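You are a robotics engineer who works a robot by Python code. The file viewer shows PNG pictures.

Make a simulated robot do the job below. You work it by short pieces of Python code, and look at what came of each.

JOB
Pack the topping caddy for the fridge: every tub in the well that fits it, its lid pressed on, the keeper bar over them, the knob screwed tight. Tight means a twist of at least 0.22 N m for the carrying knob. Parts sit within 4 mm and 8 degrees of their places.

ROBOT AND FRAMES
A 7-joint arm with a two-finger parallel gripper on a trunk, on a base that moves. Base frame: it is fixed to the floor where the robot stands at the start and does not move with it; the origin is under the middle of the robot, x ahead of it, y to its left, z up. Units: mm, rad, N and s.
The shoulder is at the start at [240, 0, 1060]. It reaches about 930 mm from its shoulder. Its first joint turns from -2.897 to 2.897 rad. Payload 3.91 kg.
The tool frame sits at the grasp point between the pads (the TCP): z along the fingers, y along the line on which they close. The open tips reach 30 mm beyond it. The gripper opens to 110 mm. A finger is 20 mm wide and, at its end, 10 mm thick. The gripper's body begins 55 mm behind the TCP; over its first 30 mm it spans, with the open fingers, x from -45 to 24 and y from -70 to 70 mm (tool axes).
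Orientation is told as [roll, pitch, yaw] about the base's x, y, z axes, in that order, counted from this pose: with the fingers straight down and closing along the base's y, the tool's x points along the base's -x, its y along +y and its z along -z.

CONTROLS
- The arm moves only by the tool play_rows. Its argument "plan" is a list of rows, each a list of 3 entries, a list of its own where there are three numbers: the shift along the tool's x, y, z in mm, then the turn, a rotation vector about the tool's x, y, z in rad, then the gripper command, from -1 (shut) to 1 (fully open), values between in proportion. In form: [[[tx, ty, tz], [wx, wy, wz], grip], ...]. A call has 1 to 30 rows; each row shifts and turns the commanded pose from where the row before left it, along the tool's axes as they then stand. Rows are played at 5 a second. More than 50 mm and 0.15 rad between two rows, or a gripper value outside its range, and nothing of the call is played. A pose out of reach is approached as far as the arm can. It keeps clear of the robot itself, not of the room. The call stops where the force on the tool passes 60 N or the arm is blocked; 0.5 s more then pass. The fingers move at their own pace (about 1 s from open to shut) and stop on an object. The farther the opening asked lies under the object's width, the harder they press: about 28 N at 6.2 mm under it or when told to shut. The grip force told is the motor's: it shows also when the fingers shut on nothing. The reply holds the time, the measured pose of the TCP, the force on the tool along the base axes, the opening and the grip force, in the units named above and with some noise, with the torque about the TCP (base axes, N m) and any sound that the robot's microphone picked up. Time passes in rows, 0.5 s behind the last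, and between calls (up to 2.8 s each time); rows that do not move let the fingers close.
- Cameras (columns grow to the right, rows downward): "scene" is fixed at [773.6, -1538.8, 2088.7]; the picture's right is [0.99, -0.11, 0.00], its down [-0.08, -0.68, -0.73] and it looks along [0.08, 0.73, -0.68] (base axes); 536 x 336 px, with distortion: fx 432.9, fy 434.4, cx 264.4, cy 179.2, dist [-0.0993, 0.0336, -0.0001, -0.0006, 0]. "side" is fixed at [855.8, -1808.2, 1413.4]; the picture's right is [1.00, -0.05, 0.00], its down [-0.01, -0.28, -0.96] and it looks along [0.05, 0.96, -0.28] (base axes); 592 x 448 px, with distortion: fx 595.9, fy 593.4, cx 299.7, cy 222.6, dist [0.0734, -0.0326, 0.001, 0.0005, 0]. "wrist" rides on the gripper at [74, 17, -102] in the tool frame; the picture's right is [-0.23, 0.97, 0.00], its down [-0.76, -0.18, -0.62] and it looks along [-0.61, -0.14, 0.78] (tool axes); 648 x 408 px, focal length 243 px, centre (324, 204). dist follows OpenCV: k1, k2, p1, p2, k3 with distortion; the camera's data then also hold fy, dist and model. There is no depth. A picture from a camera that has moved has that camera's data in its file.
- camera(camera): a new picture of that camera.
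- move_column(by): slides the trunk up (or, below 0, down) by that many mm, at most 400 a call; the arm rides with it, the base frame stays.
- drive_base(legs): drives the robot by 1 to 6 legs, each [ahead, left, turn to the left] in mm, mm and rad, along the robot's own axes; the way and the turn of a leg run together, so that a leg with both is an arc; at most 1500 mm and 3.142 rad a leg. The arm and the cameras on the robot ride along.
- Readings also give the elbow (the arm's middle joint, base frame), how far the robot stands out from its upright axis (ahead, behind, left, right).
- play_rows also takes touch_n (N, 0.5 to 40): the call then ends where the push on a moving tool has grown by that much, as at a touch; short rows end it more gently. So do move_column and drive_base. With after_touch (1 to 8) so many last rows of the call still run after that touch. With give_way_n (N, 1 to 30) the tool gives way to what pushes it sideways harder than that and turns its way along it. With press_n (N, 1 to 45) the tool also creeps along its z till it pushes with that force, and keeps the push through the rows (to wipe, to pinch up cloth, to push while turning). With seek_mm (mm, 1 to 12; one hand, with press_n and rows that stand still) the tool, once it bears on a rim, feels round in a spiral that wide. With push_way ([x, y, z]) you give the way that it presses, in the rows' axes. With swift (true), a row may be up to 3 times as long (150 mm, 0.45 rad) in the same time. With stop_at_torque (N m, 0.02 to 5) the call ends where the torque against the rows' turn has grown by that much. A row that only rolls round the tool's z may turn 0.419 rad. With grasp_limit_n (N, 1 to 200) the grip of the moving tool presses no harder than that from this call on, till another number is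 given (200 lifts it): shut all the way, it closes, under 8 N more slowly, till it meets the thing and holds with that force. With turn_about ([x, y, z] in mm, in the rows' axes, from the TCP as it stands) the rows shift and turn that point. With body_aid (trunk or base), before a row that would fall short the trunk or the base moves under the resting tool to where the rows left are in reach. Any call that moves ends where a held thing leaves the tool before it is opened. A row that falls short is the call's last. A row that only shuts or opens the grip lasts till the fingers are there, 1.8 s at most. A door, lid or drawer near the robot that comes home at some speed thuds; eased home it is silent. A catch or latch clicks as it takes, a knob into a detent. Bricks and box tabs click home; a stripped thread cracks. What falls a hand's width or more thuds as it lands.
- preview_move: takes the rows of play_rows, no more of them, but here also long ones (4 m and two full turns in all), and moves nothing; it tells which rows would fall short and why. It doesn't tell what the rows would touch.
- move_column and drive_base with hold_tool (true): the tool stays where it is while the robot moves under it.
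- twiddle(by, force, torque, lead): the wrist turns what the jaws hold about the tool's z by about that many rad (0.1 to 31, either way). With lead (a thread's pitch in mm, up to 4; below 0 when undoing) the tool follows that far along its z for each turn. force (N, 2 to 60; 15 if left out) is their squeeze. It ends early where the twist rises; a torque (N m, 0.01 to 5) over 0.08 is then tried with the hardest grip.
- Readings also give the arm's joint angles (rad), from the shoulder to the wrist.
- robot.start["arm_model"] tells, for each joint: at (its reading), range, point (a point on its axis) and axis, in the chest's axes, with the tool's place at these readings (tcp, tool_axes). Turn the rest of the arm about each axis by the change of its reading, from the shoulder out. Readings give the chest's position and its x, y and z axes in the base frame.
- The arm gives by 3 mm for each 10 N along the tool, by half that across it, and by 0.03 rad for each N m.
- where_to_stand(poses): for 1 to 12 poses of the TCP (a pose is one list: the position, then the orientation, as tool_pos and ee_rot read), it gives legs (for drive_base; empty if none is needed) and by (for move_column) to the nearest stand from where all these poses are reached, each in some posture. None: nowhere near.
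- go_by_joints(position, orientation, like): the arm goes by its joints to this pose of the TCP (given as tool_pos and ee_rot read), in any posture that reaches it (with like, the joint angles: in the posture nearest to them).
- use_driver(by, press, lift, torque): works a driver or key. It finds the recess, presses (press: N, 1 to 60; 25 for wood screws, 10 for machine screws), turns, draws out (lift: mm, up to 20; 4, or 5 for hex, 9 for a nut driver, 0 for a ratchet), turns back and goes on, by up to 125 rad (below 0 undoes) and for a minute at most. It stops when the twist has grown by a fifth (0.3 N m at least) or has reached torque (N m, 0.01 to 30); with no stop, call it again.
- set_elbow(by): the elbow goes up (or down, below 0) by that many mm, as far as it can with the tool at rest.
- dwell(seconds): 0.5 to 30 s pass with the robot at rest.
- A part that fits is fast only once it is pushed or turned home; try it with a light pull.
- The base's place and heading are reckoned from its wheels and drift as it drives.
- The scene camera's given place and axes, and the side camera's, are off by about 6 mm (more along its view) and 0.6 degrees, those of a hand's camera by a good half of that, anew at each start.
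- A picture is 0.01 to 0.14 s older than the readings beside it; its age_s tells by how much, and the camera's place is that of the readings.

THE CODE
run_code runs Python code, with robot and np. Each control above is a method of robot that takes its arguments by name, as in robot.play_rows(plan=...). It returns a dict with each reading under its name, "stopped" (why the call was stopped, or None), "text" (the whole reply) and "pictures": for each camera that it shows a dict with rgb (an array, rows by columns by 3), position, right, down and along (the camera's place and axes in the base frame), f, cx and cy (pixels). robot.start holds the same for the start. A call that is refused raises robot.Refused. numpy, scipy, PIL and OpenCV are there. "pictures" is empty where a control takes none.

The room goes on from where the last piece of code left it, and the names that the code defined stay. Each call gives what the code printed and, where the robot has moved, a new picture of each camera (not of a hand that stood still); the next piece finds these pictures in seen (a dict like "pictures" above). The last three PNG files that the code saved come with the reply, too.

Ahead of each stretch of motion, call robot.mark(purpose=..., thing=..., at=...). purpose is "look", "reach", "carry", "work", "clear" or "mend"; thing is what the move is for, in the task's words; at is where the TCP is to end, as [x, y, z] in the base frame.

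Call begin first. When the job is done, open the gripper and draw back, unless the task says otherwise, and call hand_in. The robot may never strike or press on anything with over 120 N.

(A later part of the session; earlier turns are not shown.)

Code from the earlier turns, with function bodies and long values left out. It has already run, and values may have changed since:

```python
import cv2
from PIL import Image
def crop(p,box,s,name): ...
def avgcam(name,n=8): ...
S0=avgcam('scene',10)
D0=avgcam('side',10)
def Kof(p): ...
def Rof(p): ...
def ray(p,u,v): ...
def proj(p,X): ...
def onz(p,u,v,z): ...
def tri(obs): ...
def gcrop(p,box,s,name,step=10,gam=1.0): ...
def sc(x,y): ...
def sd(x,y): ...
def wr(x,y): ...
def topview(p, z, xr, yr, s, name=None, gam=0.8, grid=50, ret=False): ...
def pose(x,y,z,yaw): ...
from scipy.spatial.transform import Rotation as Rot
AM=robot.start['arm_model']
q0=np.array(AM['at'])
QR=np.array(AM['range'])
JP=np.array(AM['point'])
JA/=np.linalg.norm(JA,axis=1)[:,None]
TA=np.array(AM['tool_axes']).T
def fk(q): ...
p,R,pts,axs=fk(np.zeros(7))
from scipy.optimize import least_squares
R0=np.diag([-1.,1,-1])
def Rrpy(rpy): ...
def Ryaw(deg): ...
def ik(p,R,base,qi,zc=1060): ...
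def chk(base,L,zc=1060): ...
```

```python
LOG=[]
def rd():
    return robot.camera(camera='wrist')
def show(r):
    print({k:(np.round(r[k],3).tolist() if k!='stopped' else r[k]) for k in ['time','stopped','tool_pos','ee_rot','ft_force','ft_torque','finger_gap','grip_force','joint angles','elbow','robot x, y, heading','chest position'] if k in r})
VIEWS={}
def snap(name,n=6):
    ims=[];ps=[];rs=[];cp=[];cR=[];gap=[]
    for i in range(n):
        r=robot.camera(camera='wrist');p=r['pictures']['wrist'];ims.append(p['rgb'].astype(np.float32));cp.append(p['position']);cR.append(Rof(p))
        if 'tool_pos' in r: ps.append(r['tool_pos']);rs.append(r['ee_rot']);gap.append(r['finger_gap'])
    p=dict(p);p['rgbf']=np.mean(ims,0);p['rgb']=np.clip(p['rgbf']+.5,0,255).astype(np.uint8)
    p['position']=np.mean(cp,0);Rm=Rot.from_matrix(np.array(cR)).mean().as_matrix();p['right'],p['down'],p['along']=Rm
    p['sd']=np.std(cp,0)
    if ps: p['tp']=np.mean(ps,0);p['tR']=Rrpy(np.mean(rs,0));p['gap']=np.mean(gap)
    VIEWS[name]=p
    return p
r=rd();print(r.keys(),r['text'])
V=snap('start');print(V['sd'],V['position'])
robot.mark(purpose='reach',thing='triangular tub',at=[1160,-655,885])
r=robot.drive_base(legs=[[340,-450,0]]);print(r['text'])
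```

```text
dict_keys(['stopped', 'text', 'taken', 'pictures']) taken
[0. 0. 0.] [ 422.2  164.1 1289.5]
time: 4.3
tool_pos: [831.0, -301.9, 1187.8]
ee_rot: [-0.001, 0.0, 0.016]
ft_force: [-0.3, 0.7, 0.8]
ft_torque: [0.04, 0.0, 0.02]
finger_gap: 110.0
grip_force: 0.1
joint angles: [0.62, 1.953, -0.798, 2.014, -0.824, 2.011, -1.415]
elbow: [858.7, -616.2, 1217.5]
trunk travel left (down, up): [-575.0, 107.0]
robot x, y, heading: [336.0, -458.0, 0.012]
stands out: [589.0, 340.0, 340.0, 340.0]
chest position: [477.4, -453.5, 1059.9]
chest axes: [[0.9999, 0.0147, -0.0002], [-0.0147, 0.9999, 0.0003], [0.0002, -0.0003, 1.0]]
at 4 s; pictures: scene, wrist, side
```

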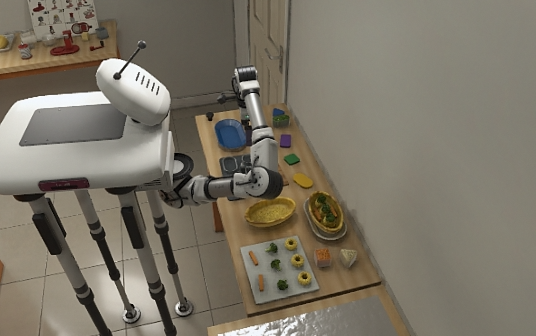

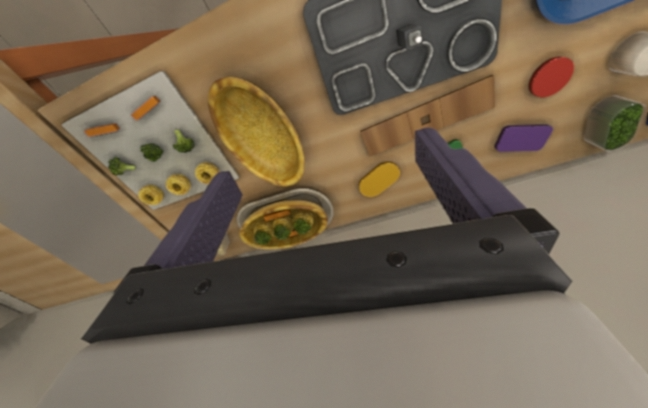

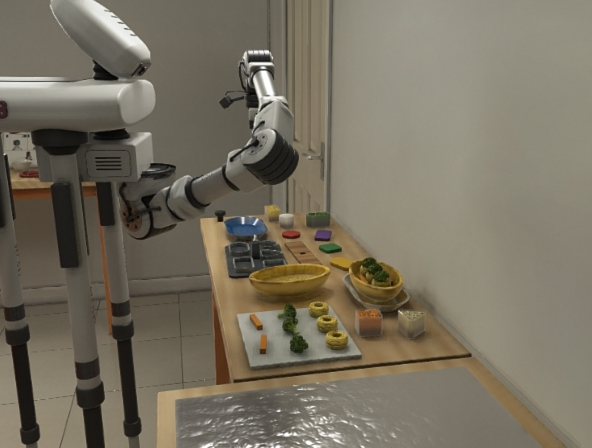

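```python
a=robot.camera(camera='wrist')['pictures']['wrist'];b=robot.camera(camera='wrist')['pictures']['wrist']
print(np.std(a['rgb'].astype(float)-b['rgb']),a['position'],b['position'],seen['wrist']['position'],r['pictures'].keys())
V1=snap('v1',8)
Rt=Rrpy(r['ee_rot']);print(Rt.T@(V1['position']-r['tool_pos']),(Rof(V1)@Rt).round(4))
Rt=Rrpy(robot.start['ee_rot']);print(Rt.T@(V['position']-robot.start['tool_pos']),(Rof(V)@Rt).round(4))
topview(V1,838,(680,1250),(-850,350),1.3,'a.png');
gcrop(V1,(290,0,520,170),6,'b.png',gam=.8)
```

```text
1.2518958881786943 [ 755.9 -285.3 1288.7] [ 755.9 -285.3 1288.7] [ 755.9 -285.3 1288.7] dict_keys([])
[  74.82479874   17.69851509 -100.91774897] [[-0.2285  0.9735 -0.0031]
 [-0.7608 -0.1806 -0.6234]
 [-0.6075 -0.1401  0.7819]]
[  73.42101683   16.72679161 -102.05336217] [[-2.262e-01  9.741e-01 -6.000e-04]
 [-7.610e-01 -1.771e-01 -6.241e-01]
 [-6.080e-01 -1.407e-01  7.813e-01]]
at 4 s; pictures: a.png, b.png
```

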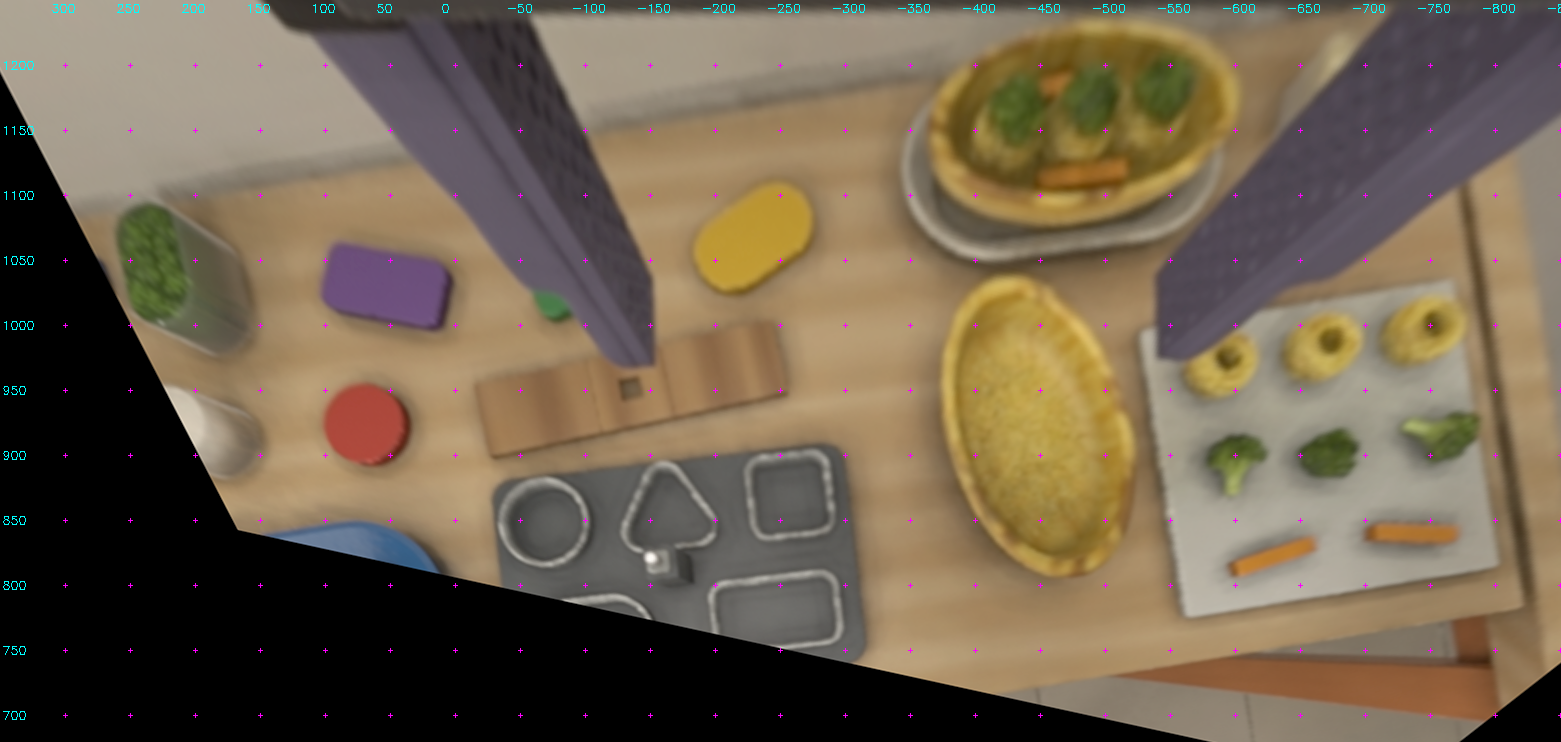

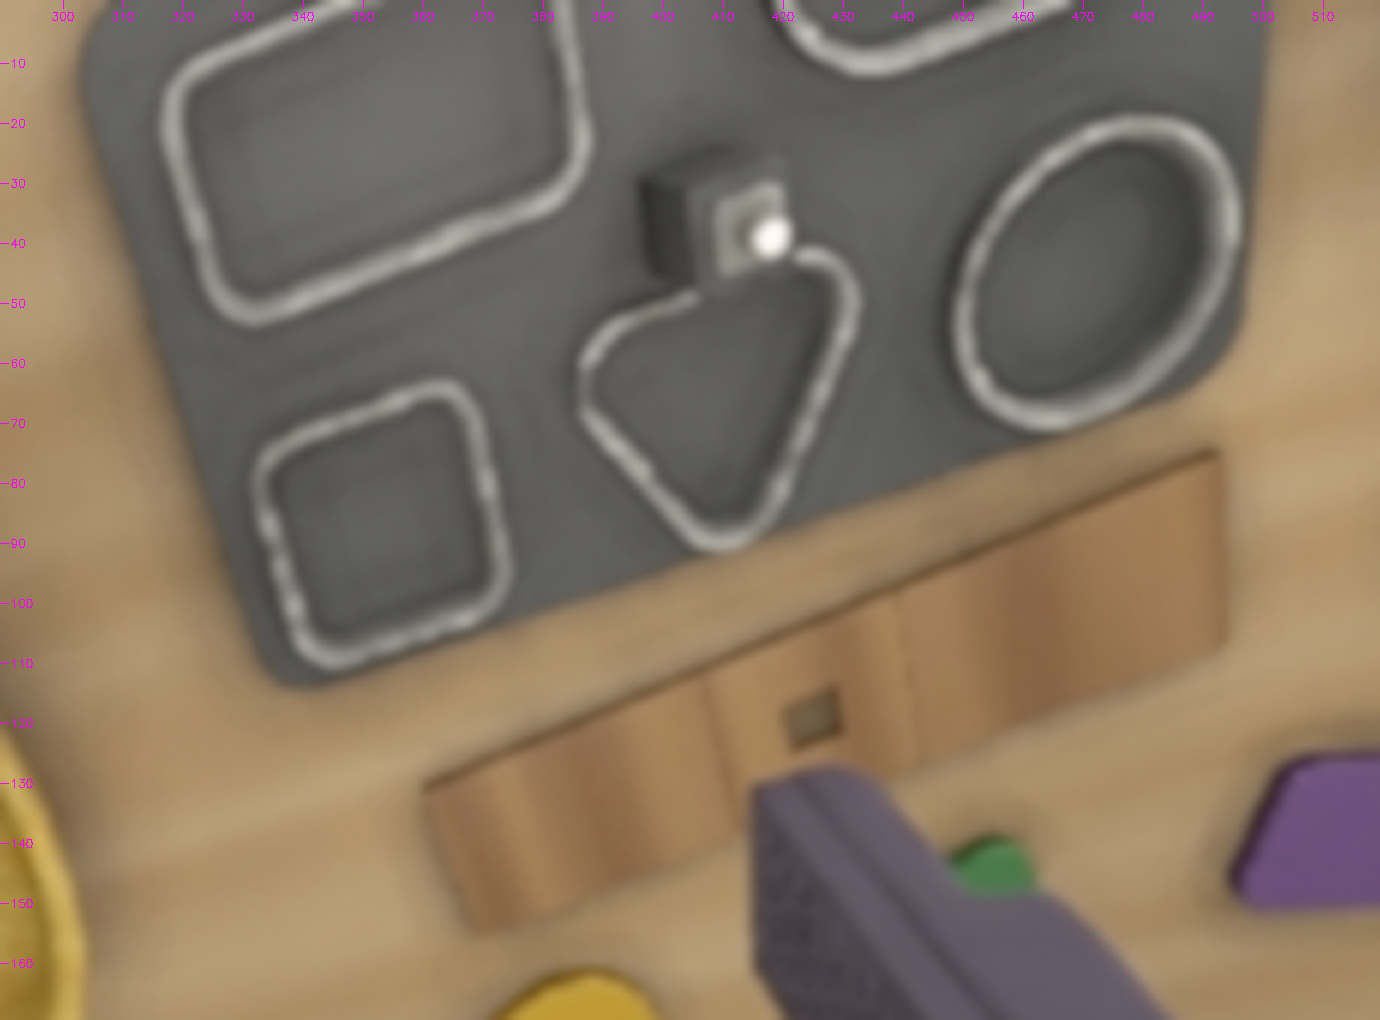

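```python
az=np.arctan2(0.2271,0.9739);tl=np.arcsin(0.6226)
MR=np.array([[-np.sin(az),np.cos(az),0],[-np.cos(tl)*np.cos(az),-np.cos(tl)*np.sin(az),-np.sin(tl)],[-np.sin(tl)*np.cos(az),-np.sin(tl)*np.sin(az),np.cos(tl)]])
MP=np.array([73.9,17.1,-101.8])
PAIRS=[(np.array(robot.start['tool_pos']),np.array(robot.start['ee_rot']),V['position'],Rof(V)),(np.array(r['tool_pos']),np.array(r['ee_rot']),V1['position'],Rof(V1))]
def toolof(p):
    Rc=Rot.from_matrix(Rof(p)).as_matrix(); R=Rc.T@MR
    return p['position']-R@MP,R
def cur():
    return toolof(robot.camera(camera='wrist')['pictures']['wrist'])
def yawof(R): return np.degrees(Rot.from_matrix(R@R0).as_euler('xyz'))
GAP=110.
def g2c(gap): return float(np.clip(gap/55-1,-1,1))
def torows(p,R,poses,gaps):
    rows=[]
    for (pn,Rn),g in zip(poses,gaps):
        rows.append([(R.T@(pn-p)).round(3).tolist(),Rot.from_matrix(R.T@Rn).as_rotvec().round(5).tolist(),g2c(g)]);p,R=pn,Rn
    return rows
def path(p0,Ra,wps,Rb,v=40,w=0.13,rot=(0,1),blend=40,nmin=2,ease=True):
    pts=[np.array(p0,float)]+[np.array(x,float) for x in wps]
    dense=[pts[0]]
    for i in range(1,len(pts)-1):
        a,b,c=pts[i-1],pts[i],pts[i+1]
        la=np.linalg.norm(b-a);lc=np.linalg.norm(c-b)
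        da=min(blend,la*(.5 if i>1 else .7));dc=min(blend,lc*(.5 if i<len(pts)-2 else .7))
        A=b+(a-b)*da/la;C=b+(c-b)*dc/lc
        for t in np.linspace(0,1,12): dense.append((1-t)**2*A+2*t*(1-t)*b+t*t*C)
    dense.append(pts[-1]);dense=np.array(dense)
    s=np.r_[0,np.cumsum(np.linalg.norm(np.diff(dense,axis=0),axis=1)+1e-9)];L=s[-1]
    rv=Rot.from_matrix(Rb@Ra.T).as_rotvec();ang=np.linalg.norm(rv)
    for n in range(nmin,200):
        wt=np.ones(n)
        if ease and n>=3:
            k=np.arange(n);wt=np.minimum(1,np.minimum((k+1)/2.5,(n-k)/3.))
        f=np.cumsum(wt)/wt.sum();fr=np.clip((f-rot[0])/(rot[1]-rot[0]),0,1)
        if np.diff(np.r_[0,f]).max()*L<=v and np.diff(np.r_[0,fr]).max()*ang<=w: break
    return [(np.array([np.interp(x*L,s,dense[:,j]) for j in range(3)]),Rot.from_rotvec(rv*y).as_matrix()@Ra) for x,y in zip(f,fr)],f
def go(wps,yaw=None,gap=None,gapat=0.0,R=None,v=40,w=.13,rot=(0,1),blend=40,tail=0,dry=False,nmin=2,ease=True,**kw):
    global GAP,last
    p,Ra=cur()
    if np.ndim(wps)==1: wps=[wps]
    Rb=R if R is not None else (Ra if yaw is None else Ryaw(yaw))
    poses,f=path(p,Ra,wps,Rb,v,w,rot,blend,nmin,ease)
    gaps=[GAP if (gap is None or x<gapat) else gap for x in f]
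    poses+= [poses[-1]]*tail; gaps+=[gaps[-1]]*tail
    rows=torows(p,Ra,poses,gaps)
    if dry:
        print(len(rows),'rows');print(robot.preview_move(plan=rows[:30])['text']);return rows
    for i in range(0,len(rows),30):
        last=robot.play_rows(plan=rows[i:i+30],**kw)
        if last['stopped']: break
    GAP=gaps[-1]
    return rep(last)
def rep(r,full=False):
    c=robot.camera(camera='wrist')['pictures']['wrist'];p,R=toolof(c)
    if not r.get('stopped'): PAIRS.append((np.array(r['tool_pos']),np.array(r['ee_rot']),c['position'],Rof(c)))
    print('TCP',p.round(1),'rpy',yawof(R).round(2),'| read',r['tool_pos'],'F',r['ft_force'],'T',r['ft_torque'],'gap',r['finger_gap'],'gf',r['grip_force'],'stopped',r['stopped'])
    known=('time','tool_pos','ee_rot','ft_force','ft_torque','finger_gap','grip_force','trunk travel','robot x','stands out','chest axes','chest position')
    print('   ',' ; '.join(l for l in r['text'].split('\n') if not l.startswith(known)),'| chest z',r['chest position'][2])
    return r
go([[1060,-560,1060],[1140,-655,985]],yaw=-14,gap=84,dry=True);
```

```text
15 rows
every row is in reach
at 4 s; pictures: scene, wrist, side
```

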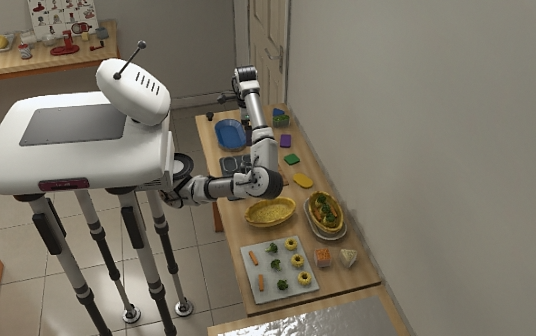

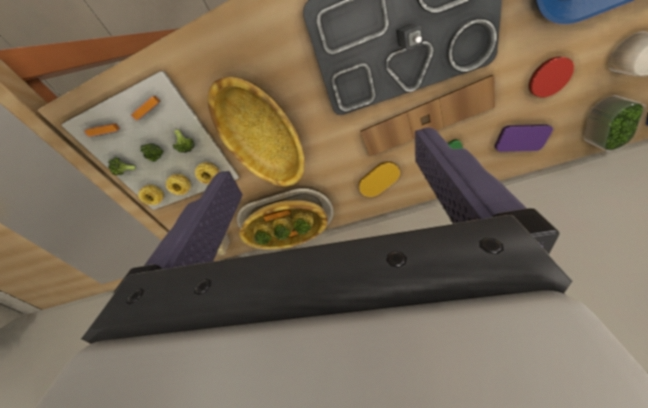

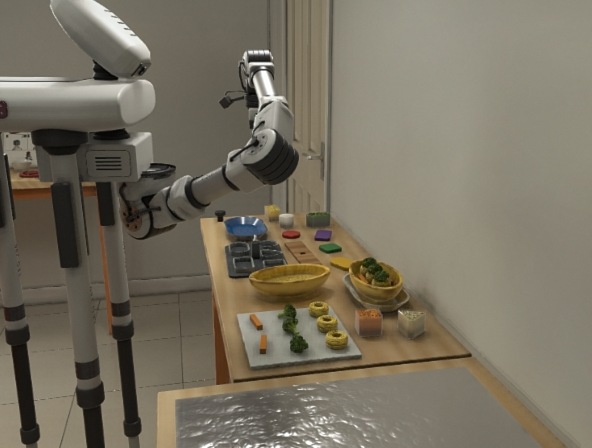

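```python
go([1075,-630,1010],yaw=-12,gap=84);
V2=snap('v2')
topview(V2,878,(1000,1260),(-760,-540),4,'a.png',grid=20);
gcrop(V2,(220,40,460,240),5,'b.png',gam=.8)
```

```text
TCP [1074.1 -630.9 1009. ] rpy [ -0.13   0.39 -11.91] | read [1074.0, -629.2, 1009.9] F [0.4, 0.4, -0.6] T [0.02, 0.01, 0.0] gap 83.9 gf 0.0 stopped None
    joint angles: [1.183, 1.777, -1.375, 1.604, -1.351, 1.761, -2.459] ; elbow: [748.2, -760.8, 1142.6] ; joints allow a turn about the tool's z of: [4.014, -0.524] | chest z 1060.0
at 7 s; pictures: scene, wrist, side, a.png, b.png
```

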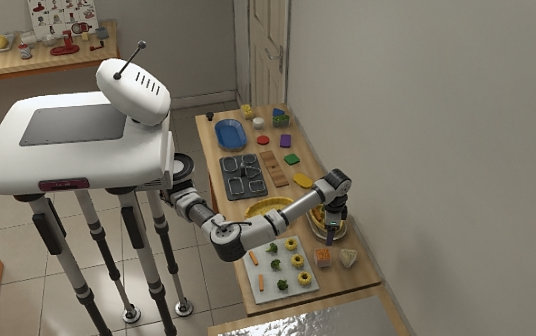

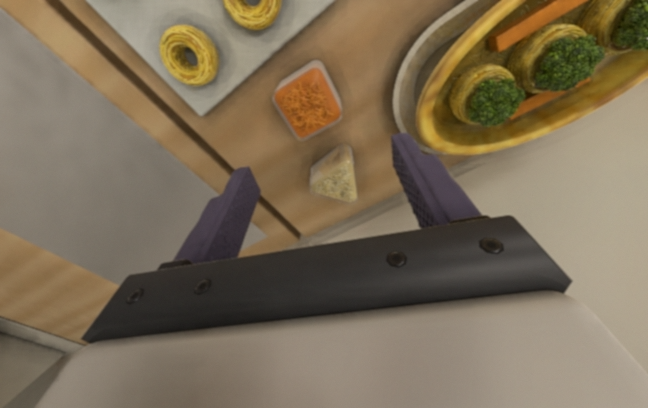

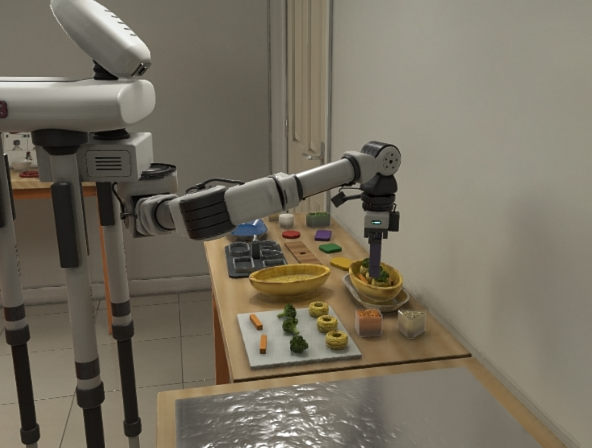

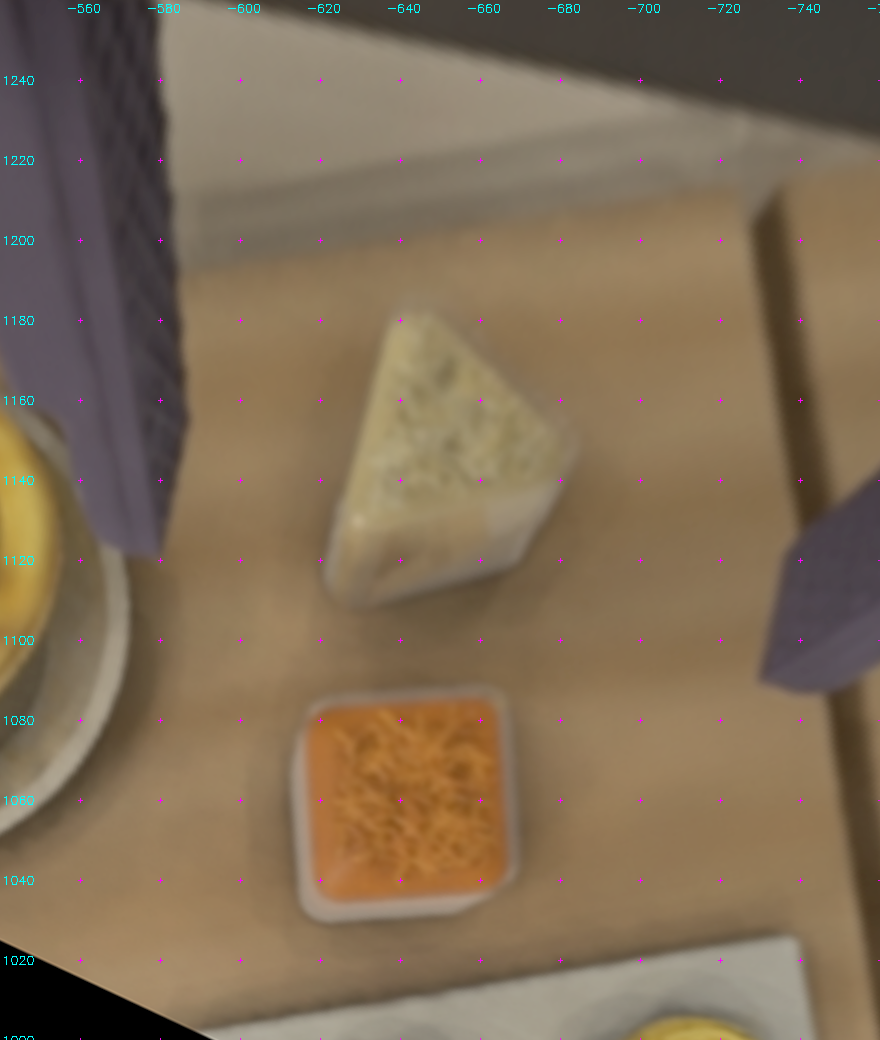

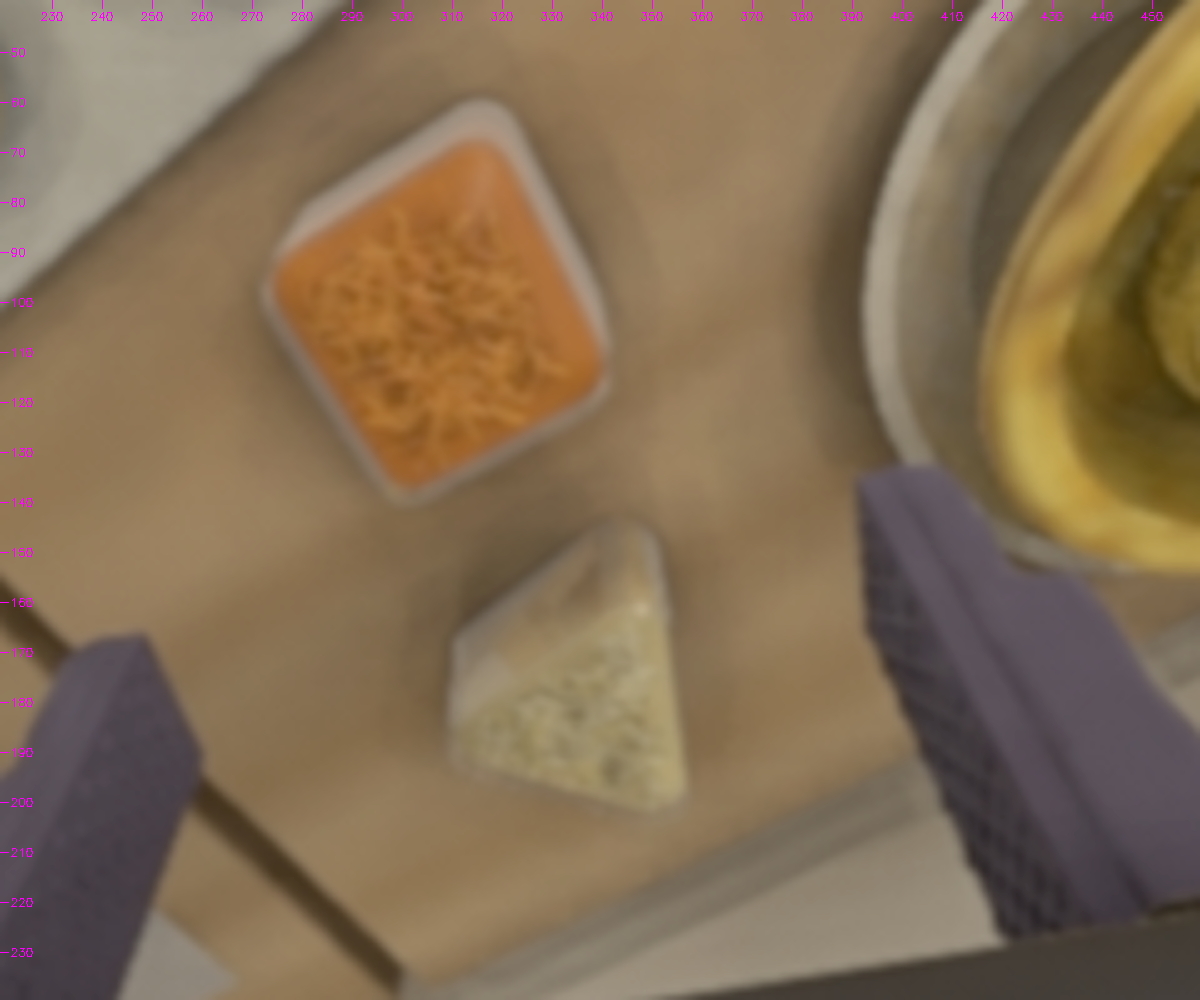

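```python
def toolcam(p,MPx=None,MRx=None):
    q=dict(p);q['position']=MP if MPx is None else MPx
    q['right'],q['down'],q['along']=MR if MRx is None else MRx
    return q
for g,Vv in((110,V1),(84,V2)):
    print(g,proj(toolcam(Vv),[[10,-g/2,30],[-10,-g/2,30],[10,g/2,30],[-10,g/2,30],[10,-g/2-10,30],[10,g/2+10,30]]).round(1).tolist())
def multi(items,name):
    ims=[]
    for p,box,s in items:
        gcrop(p,box,s,'/tmp/t.png',step=5 if s>=10 else 10,gam=.7);ims.append(np.array(Image.open('/tmp/t.png')))
    H=max(i.shape[0] for i in ims)
    Image.fromarray(np.hstack([np.pad(i,((0,H-i.shape[0]),(0,4),(0,0))) for i in ims])).save(name)
multi([(V1,(200,160,255,215),12),(V1,(405,118,460,178),12)],'a.png')
multi([(V2,(215,155,270,210),12),(V2,(380,122,435,182),12)],'b.png')
gcrop(V2,(60,110,590,360),3,'c.png',step=20,gam=.6)
```

```text
110 [[234.9, 171.1], [248.2, 196.1], [415.6, 132.5], [415.6, 163.3], [220.3, 174.2], [434.1, 128.6]]
84 [[254.3, 167.0], [266.3, 192.6], [392.2, 137.6], [394.0, 167.6], [239.3, 170.2], [410.2, 133.7]]
at 7 s; pictures: t.png, b.png, c.png
```

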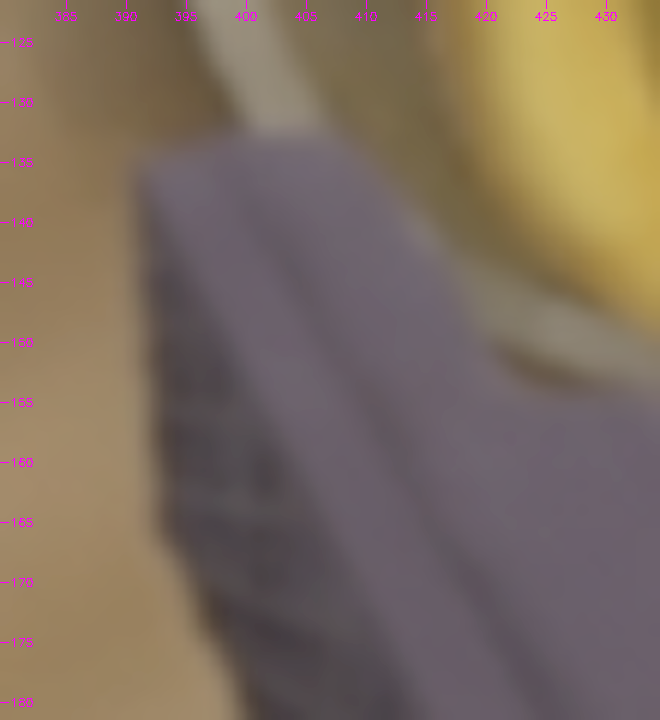

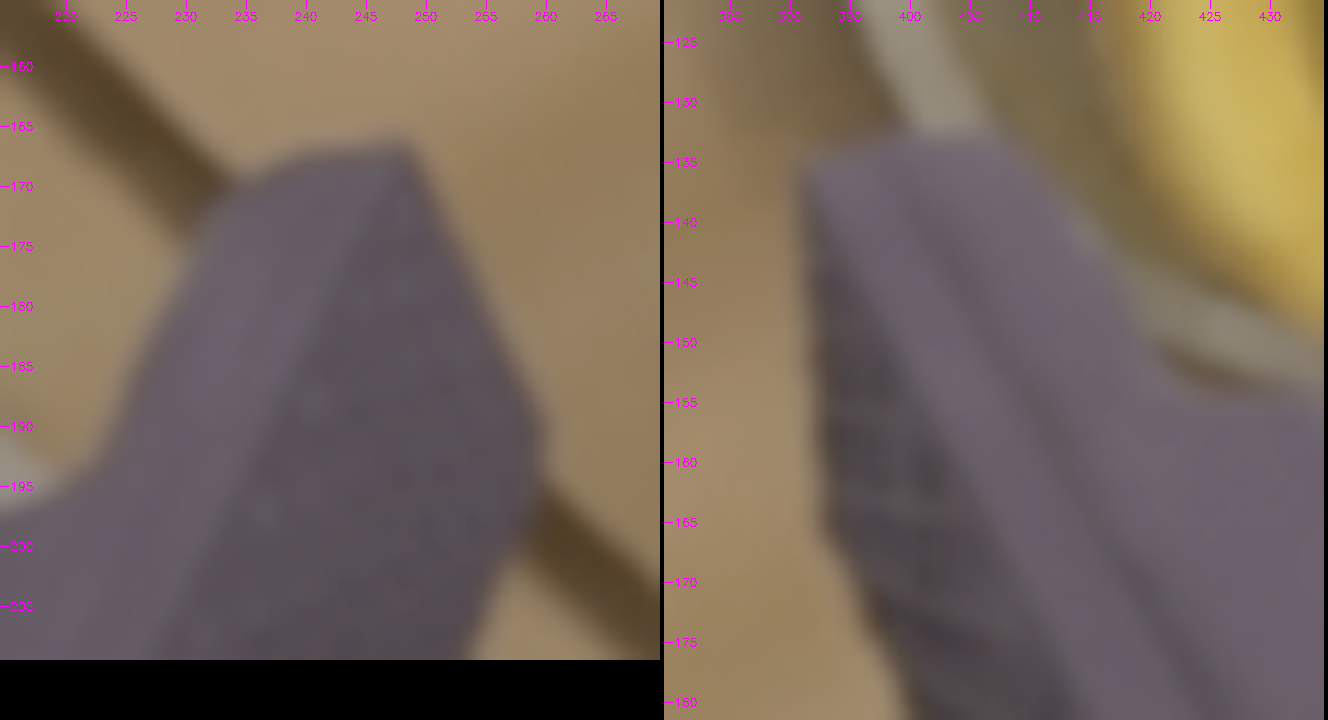

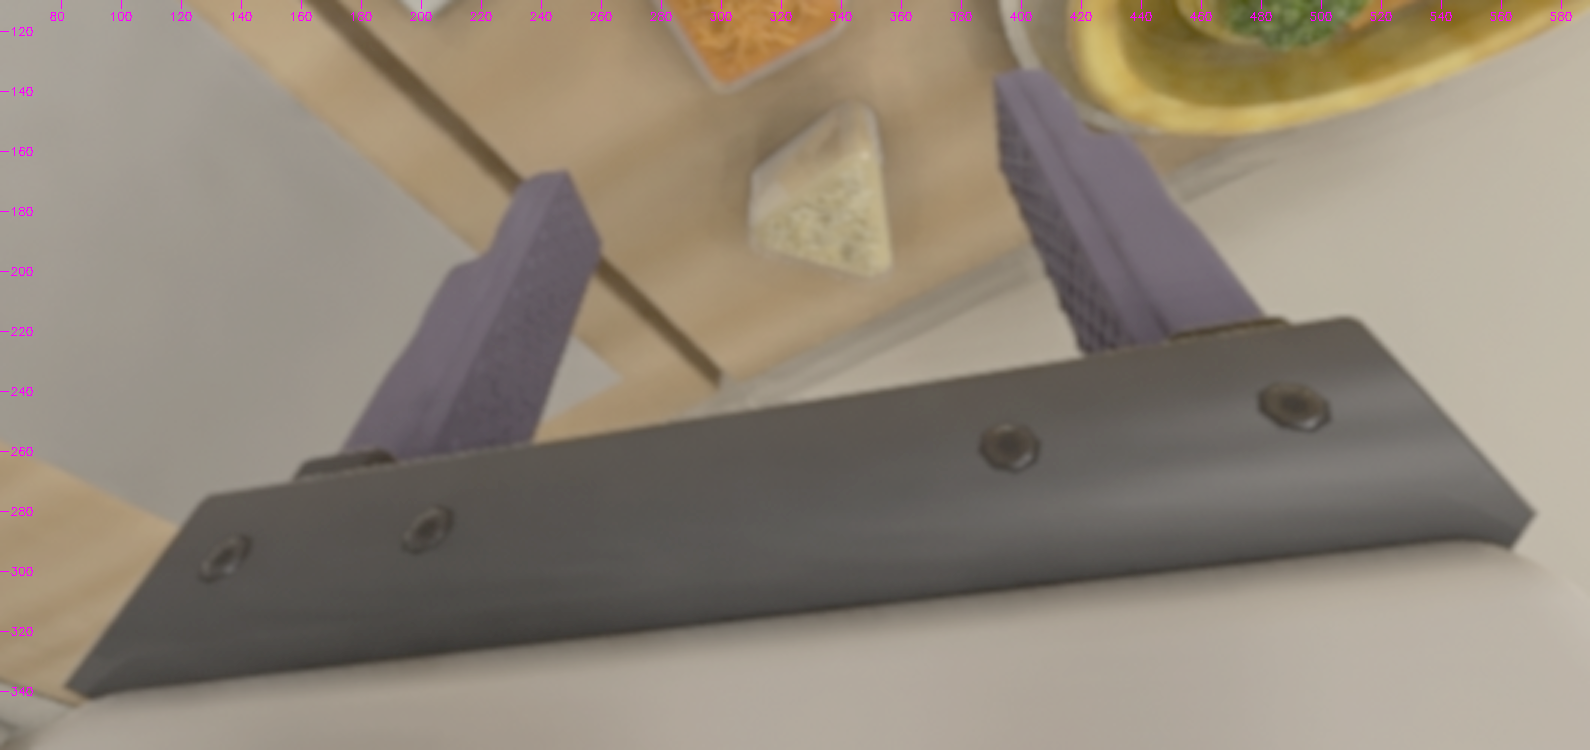

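```python
from scipy import ndimage as ndi
def samp(im,uv):
    uv=np.asarray(uv);return np.stack([ndi.map_coordinates(im[...,c],[uv[...,1],uv[...,0]],order=3,prefilter=False,mode='nearest') for c in range(im.shape[2])],-1)
def coef(p):
    if 'coef' not in p:
        im=p.get('rgbf',p['rgb']).astype(np.float64)
        p['coef']=np.stack([ndi.spline_filter(ndi.gaussian_filter(im[...,c],.5),3) for c in range(3)],-1)
    return p['coef']
def edgefind(p,uv,nrm,rng=3,mode='grad',wcol=None,thr=2.0):
    # returns offsets along nrm and strengths
    t=np.arange(-rng,rng+.01,.2);tan=np.stack([-nrm[:,1],nrm[:,0]],1)
    pr=0
    for k in(-1,0,1): pr=pr+samp(coef(p),uv[:,None]+t[None,:,None]*nrm[:,None]+k*.8*tan[:,None])/3
    if mode=='ridge':
        g=-np.gradient(np.gradient(ndi.gaussian_filter1d(pr.mean(2),3,axis=1,mode='nearest'),.2,axis=1),.2,axis=1)
    else:
        g=np.gradient(pr,.2,axis=1)
        g=np.linalg.norm(g,axis=2) if wcol is None else g@np.array(wcol,float)
    i=g.argmax(1);ok=(i>0)&(i<len(t)-1);i=np.clip(i,1,len(t)-2);k=np.arange(len(i))
    a,b,c=g[k,i-1],g[k,i],g[k,i+1];off=t[i]+.2*.5*(a-c)/np.minimum(a-2*b+c,-1e-9)
    H,W=p['rgb'].shape[:2]
    ok&=(b>thr)&(uv[:,0]>2)&(uv[:,0]<W-3)&(uv[:,1]>1)&(uv[:,1]<H-3)
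    return off,b,ok
def segpts(p,a,b,n=10,rng=2.5,**kw):
    a=np.array(a,float);b=np.array(b,float);uv=a+np.linspace(0,1,n)[:,None]*(b-a);d=(b-a)/np.linalg.norm(b-a);nr=np.tile([-d[1],d[0]],(n,1))
    off,s,ok=edgefind(p,uv,nr,rng,**kw);return (uv+off[:,None]*nr)[ok]
def blobc(p,u,v,r=9):
    im=p['rgbf'].mean(2);y,x=np.mgrid[int(v)-r:int(v)+r+1,int(u)-r-3:int(u)+r+4];s=im[y,x]
    w=np.clip(np.percentile(s,75)-s-4,0,12);return np.array([(w*x).sum(),(w*y).sum()])/w.sum()
print([blobc(V2,*x).round(1) for x in [(135,295.2),(202.3,286),(396.3,258.3),(491.3,245.2)]])
Vs=VIEWS['start']
def pin(MPx,MRx,X,f=243.3):
    c=(np.atleast_2d(X)-MPx)@MRx.T;return c[:,:2]/c[:,2:]*f+[324,204]
def mount(x): return MP+x[:3],MR@Rot.from_rotvec(x[3:6]).as_matrix()
def fsegs(g,dg=0,dw=0,dz=0):
    o=[]
    for s in(-1,1):
        y=s*(g/2+dg);w=10+dw;z=30+dz
        o+=[((w-2,y,z),(-w+2,y,z)),((-w,y,z-3),(-w,y,-8)),((w,y,z-4),(w,y,-20)),((w,y+s*1.5,z),(w,y+s*3.5,z))]
    return np.array(o,float)
x=np.array([-1,1.5,3,0,0,0,.3,0,0.])
FV=[(Vs,110),(V1,110),(V2,84)]
# rough start from hand-picked corners
def f0(x):
    a,b=mount(x);y=42+x[6]
    return np.r_[(pin(a,b,[[10,-y,30],[-10,-y,30],[10,y,30],[-10,y,30]])-[[248.4,166],[260.2,190.8],[390.8,135.3],[392.7,165.5]]).ravel()/.4,x[:3]/3,x[3:6]/.005,x[6:]/.7]
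x=least_squares(f0,x).x;print(x.round(4))
rail=[segpts(V2,(250,255.4),(400,231),20,3),segpts(V2,(110,338.5),(520,292),30,3)]
def fingerobs(x,FV):
    a,b=mount(x);obs=[]
    for p,g in FV:
        for k,sg in enumerate(fsegs(g,*x[6:9])):
            uv=pin(a,b,sg);obs.append((g,k,segpts(p,uv[0],uv[1],[8,12,12,3][k%4],2.0,thr=1.5)))
    return obs
def linedist(uv,pts):
    d=uv[1]-uv[0];d=d/np.linalg.norm(d);return (pts-uv[0])@[-d[1],d[0]]
def fres(x,obs):
    a,b=mount(x);return [linedist(pin(a,b,fsegs(g,*x[6:9])[k]),pts) for g,k,pts in obs]
for it in range(3):
    FO=fingerobs(x,FV)
    s=least_squares(lambda x:np.r_[np.concatenate(fres(x,FO))/.4,x[:3]/3,x[3:6]/.006,x[6:]/.7],x,loss='soft_l1');x=s.x
print(x.round(4),np.sqrt(np.diag(np.linalg.inv(s.jac.T@s.jac))).round(4))
print([(g,k,len(r_),round(r_.mean(),2),round(r_.std(),2)) for (g,k,_),r_ in zip(FO,fres(x,FO)) if len(r_)])
for R_ in rail:
    a,b=mount(x);d=np.c_[(R_-[324,204])/243.3,np.ones(len(R_))]@b;n=np.linalg.svd(d)[2][-1];print(n.round(4),len(R_))
XF=x.copy()
```

```text
[array([135.8, 295.9]), array([203.2, 287. ]), array([395.3, 259.1]), array([490. , 245.3])]
[-1.3513e+00  1.8759e+00 -7.0300e-02 -1.0000e-04  1.6000e-03  2.4000e-03
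  1.3407e+00  0.0000e+00  0.0000e+00]
[-2.4166e+00  1.9101e+00  1.5152e+00 -7.0000e-04  2.5000e-03 -1.0000e-03
  7.3930e-01 -3.8410e-01 -7.4000e-02] [0.3015 0.2211 0.8111 0.001  0.002  0.0011 0.1596 0.0445 0.6926]
[(110, 0, 8, np.float64(0.0), np.float64(0.19)), (110, 1, 12, np.float64(-0.29), np.float64(0.62)), (110, 2, 12, np.float64(-0.19), np.float64(0.15)), (110, 3, 3, np.float64(0.22), np.float64(0.16)), (110, 4, 8, np.float64(-0.03), np.float64(0.03)), (110, 5, 12, np.float64(0.2), np.float64(0.34)), (110, 6, 11, np.float64(-0.23), np.float64(0.16)), (110, 7, 3, np.float64(0.18), np.float64(0.17)), (110, 0, 8, np.float64(0.0), np.float64(0.09)), (110, 1, 12, np.float64(0.13), np.float64(0.1)), (110, 2, 11, np.float64(-0.08), np.float64(0.11)), (110, 3, 3, np.float64(-0.03), np.float64(0.16)), (110, 4, 8, np.float64(-0.07), np.float64(0.06)), (110, 5, 12, np.float64(0.0), np.float64(0.07)), (110, 6, 11, np.float64(-0.02), np.float64(0.1)), (110, 7, 3, np.float64(0.17), np.float64(0.12)), (84, 0, 8, np.float64(0.05), np.float64(0.07)), (84, 1, 11, np.float64(0.16), np.float64(0.28)), (84, 2, 12, np.float64(0.02), np.float64(0.11)), (84, 3, 3, np.float64(-0.03), np.float64(0.15)), (84, 4, 8, np.float64(0.14), np.float64(0.14)), (84, 5, 12, np.float64(0.13), np.float64(0.17)), (84, 6, 11, np.float64(-0.03), np.float64(0.13)), (84, 7, 3, np.float64(-0.62), np.float64(0.14))]
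[0.6794 0.0015 0.7338] 20
[-0.4608 -0.0024 -0.8875] 30
at 7 s; pictures: none, as the robot has not moved
```

```python
XM=XF[:6].copy()
def cal(p,x=None):
    x=XM if x is None else x
    tp,tR=toolof(p);a,b=mount(x);q=dict(p);q['position']=tp+tR@a;q['right'],q['down'],q['along']=b@tR.T
    q['tp']=tp;q['tR']=tR
    return q
coef(V1);coef(V2)
multi([(V1,(125,165,200,220),10),(V2,(150,10,230,125),7)],'a.png')
multi([(V2,(295,135,370,210),13)],'b.png')
multi([(D0,(345,295,440,350),12)],'c.png')
```

```text
at 7 s; pictures: b.png, t.png, c.png
```

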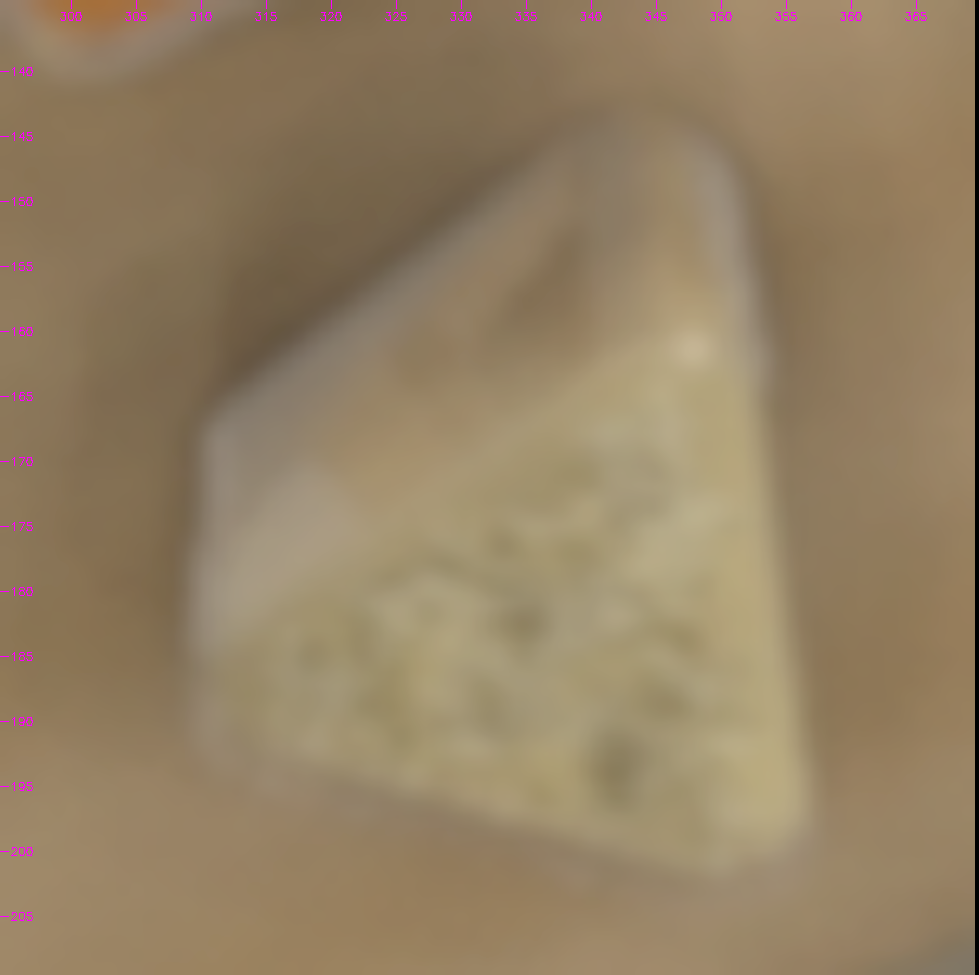

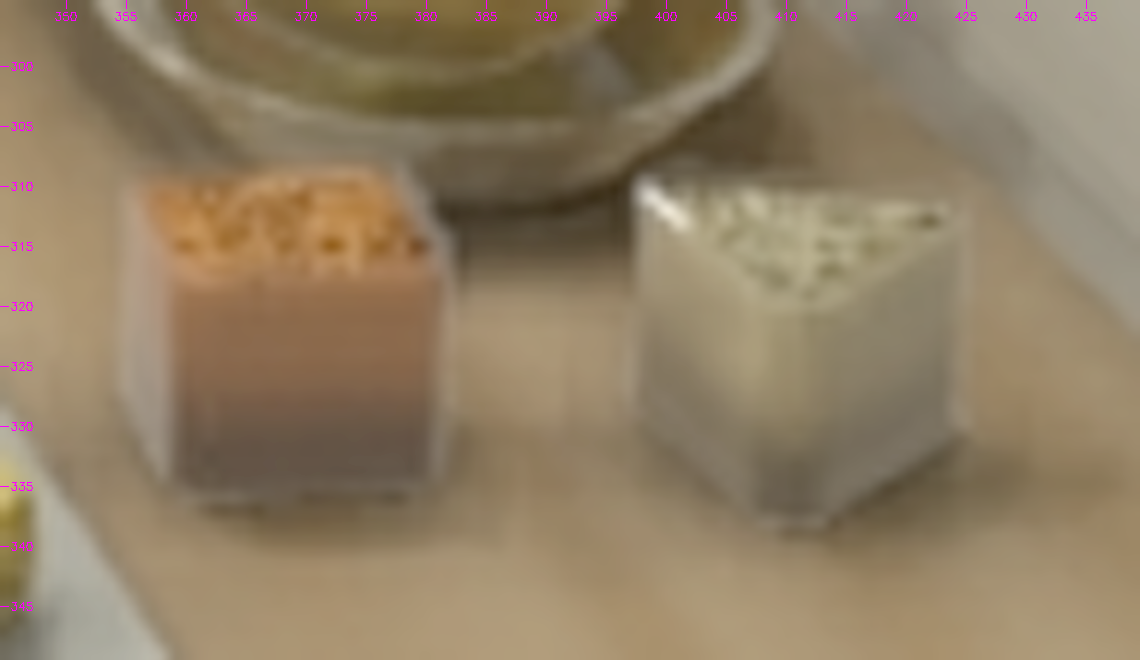

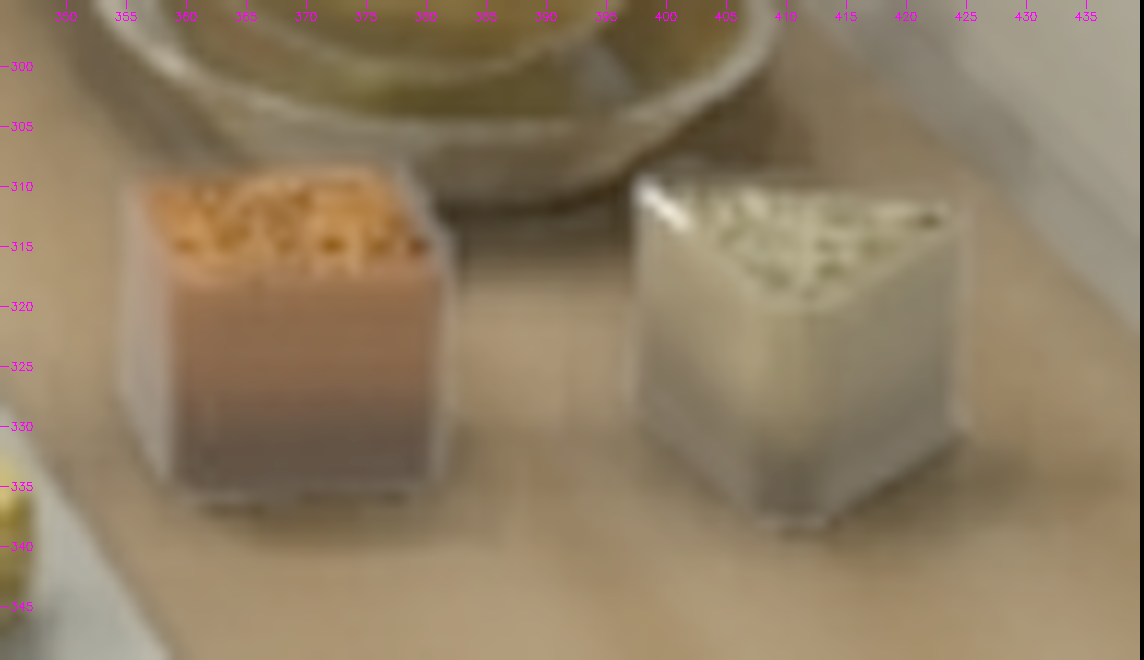

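```python
def gimg(p,box,s,step=10,gam=.75,curves=(),pts=(),stretch=False):
    im=p.get('rgbf',p['rgb']).astype(np.float32)
    x0,y0,x1,y1=[int(b) for b in box];x0=max(x0,0);y0=max(y0,0);x1=min(x1,im.shape[1]);y1=min(y1,im.shape[0])
    c=np.clip(cv2.resize(np.ascontiguousarray(im[y0:y1,x0:x1]),None,fx=s,fy=s,interpolation=cv2.INTER_CUBIC),0,255)
    if stretch:
        lo=np.percentile(c,.5,axis=(0,1));hi=np.percentile(c,99.7,axis=(0,1));c=np.clip((c-lo)/(hi-lo),0,1)*255
    c=(255*(c/255.)**gam).astype(np.uint8)
    for x in range((x0//step+1)*step,x1,step):
        X=int((x-x0+.5)*s); cv2.line(c,(X,0),(X,8),(255,0,255),1); cv2.putText(c,str(x),(X-12,20),0,0.38,(255,0,255),1)
    for y in range((y0//step+1)*step,y1,step):
        Y=int((y-y0+.5)*s); cv2.line(c,(0,Y),(8,Y),(255,0,255),1); cv2.putText(c,str(y),(10,Y+4),0,0.38,(255,0,255),1)
    cols=[(0,255,0),(0,255,255),(255,0,255),(255,255,0),(255,60,60),(80,120,255)]
    for i,cv in enumerate(curves):
        q=((np.array(cv)-[x0,y0]+.5)*s-.5)
        for a in q: cv2.circle(c,tuple(np.clip(a*16,-1e6,1e6).round().astype(int).tolist()),14,cols[i%6],-1,cv2.LINE_AA,4)
    for a in pts:
        a=(np.array(a)-[x0,y0]+.5)*s-.5;cv2.circle(c,tuple((a*16).round().astype(int).tolist()),24,(255,0,0),-1,cv2.LINE_AA,4)
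    return c
def save(name,*ims):
    H=max(i.shape[0] for i in ims)
    Image.fromarray(np.hstack([np.pad(i,((0,H-i.shape[0]),(0,4),(0,0))) for i in ims])).save(name)
def rpoly(verts,r,n=120):
    # rounded convex polygon: points and outward normals, spaced evenly
    verts=np.array(verts,float);m=len(verts);P=[];N=[]
    if m==1:
        a=np.linspace(0,2*np.pi,n,endpoint=False);N=np.c_[np.cos(a),np.sin(a)];return verts[0]+r*N,N
    k=max(2,n//(3*m))
    for i in range(m):
        a,b,c=verts[i],verts[(i+1)%m],verts[(i+2)%m]
        d=(b-a)/np.linalg.norm(b-a);n1=np.array([d[1],-d[0]]);e=(c-b)/np.linalg.norm(c-b);n2=np.array([e[1],-e[0]])
        for t in np.linspace(0,1,2*k if m>2 else k,endpoint=False): P.append(a+t*(b-a)+r*n1);N.append(n1)
        a1=np.arctan2(n1[1],n1[0]);da=(np.arctan2(n2[1],n2[0])-a1)%(2*np.pi)
        for t in np.linspace(0,1,k if m>2 else 2*k,endpoint=False):
            nn=np.array([np.cos(a1+t*da),np.sin(a1+t*da)]);P.append(b+r*nn);N.append(nn)
    return np.array(P),np.array(N)
def shape(kind,a,b,r,n=120):
    # local x = main axis; a,b = half sizes (tri: a = inradius)
    if kind=='round': return rpoly([[0,0]],a,n)
    if kind=='oval': return rpoly([[-(a-b),0],[a-b,0]],b,n)
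    if kind=='rect': return rpoly([[a-r,-(b-r)],[a-r,b-r],[-(a-r),b-r],[-(a-r),-(b-r)]],r,n)
    if kind=='tri':
        R_=2*(a-r);return rpoly([[R_*np.cos(t),R_*np.sin(t)] for t in np.radians([0,120,240])],r,n)
def place(PN,x,y,yaw,z):
    c,s=np.cos(np.radians(yaw)),np.sin(np.radians(yaw));M=np.array([[c,-s],[s,c]]);P=PN[0]@M.T+[x,y]
    return np.c_[P,np.full(len(P),z)],np.c_[PN[1]@M.T,np.zeros(len(P))]
C1=cal(V1);C2=cal(V2)
save('a.png',gimg(V1,(120,160,200,235),8),gimg(V2,(140,10,230,125),7))
# board edges, matched between the two pictures
for z in (832,835,838,841):
    a=[onz(C2,*u,z) for u in segpts(V2,(110,29),(195,110),12,4)];b=[onz(C1,*u,z) for u in segpts(V1,(75,135),(140,197),12,4)]
    a2=[onz(C2,*u,z) for u in segpts(V2,(212,108),(325,8),12,4)]
    def ln(a):
        a=np.array(a);m=a.mean(0);d=np.linalg.svd(a-m)[2][0];return m,d
    m,d=ln(b);print(z,np.round([np.cross(x-m,d)[2] for x in a],1),np.degrees(np.arctan(d[1]/d[0])),np.degrees(np.arctan(ln(a)[1][1]/ln(a)[1][0])),np.degrees(np.arctan(-ln(a2)[1][0]/ln(a2)[1][1])))
```

```text
832 [-7.9 -8.1 -8.3 -8.2 -8.2 -8.2 -8.  -8.1 -8.2 -8.1 -8.3 -8.4] 8.828844326623079 8.987224760983212 9.383717742135795
835 [-6.3 -6.4 -6.7 -6.5 -6.5 -6.5 -6.4 -6.5 -6.6 -6.5 -6.6 -6.8] 8.828844326623074 8.987224760983212 9.383717742135751
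838 [-4.6 -4.8 -5.  -4.9 -4.9 -4.9 -4.8 -4.8 -4.9 -4.8 -5.  -5.2] 8.82884432662308 8.987224760983198 9.383717742135788
841 [-3.  -3.2 -3.4 -3.3 -3.3 -3.3 -3.1 -3.2 -3.3 -3.2 -3.4 -3.5] 8.82884432662309 8.98722476098321 9.383717742135762
at 7 s; pictures: a.png
```

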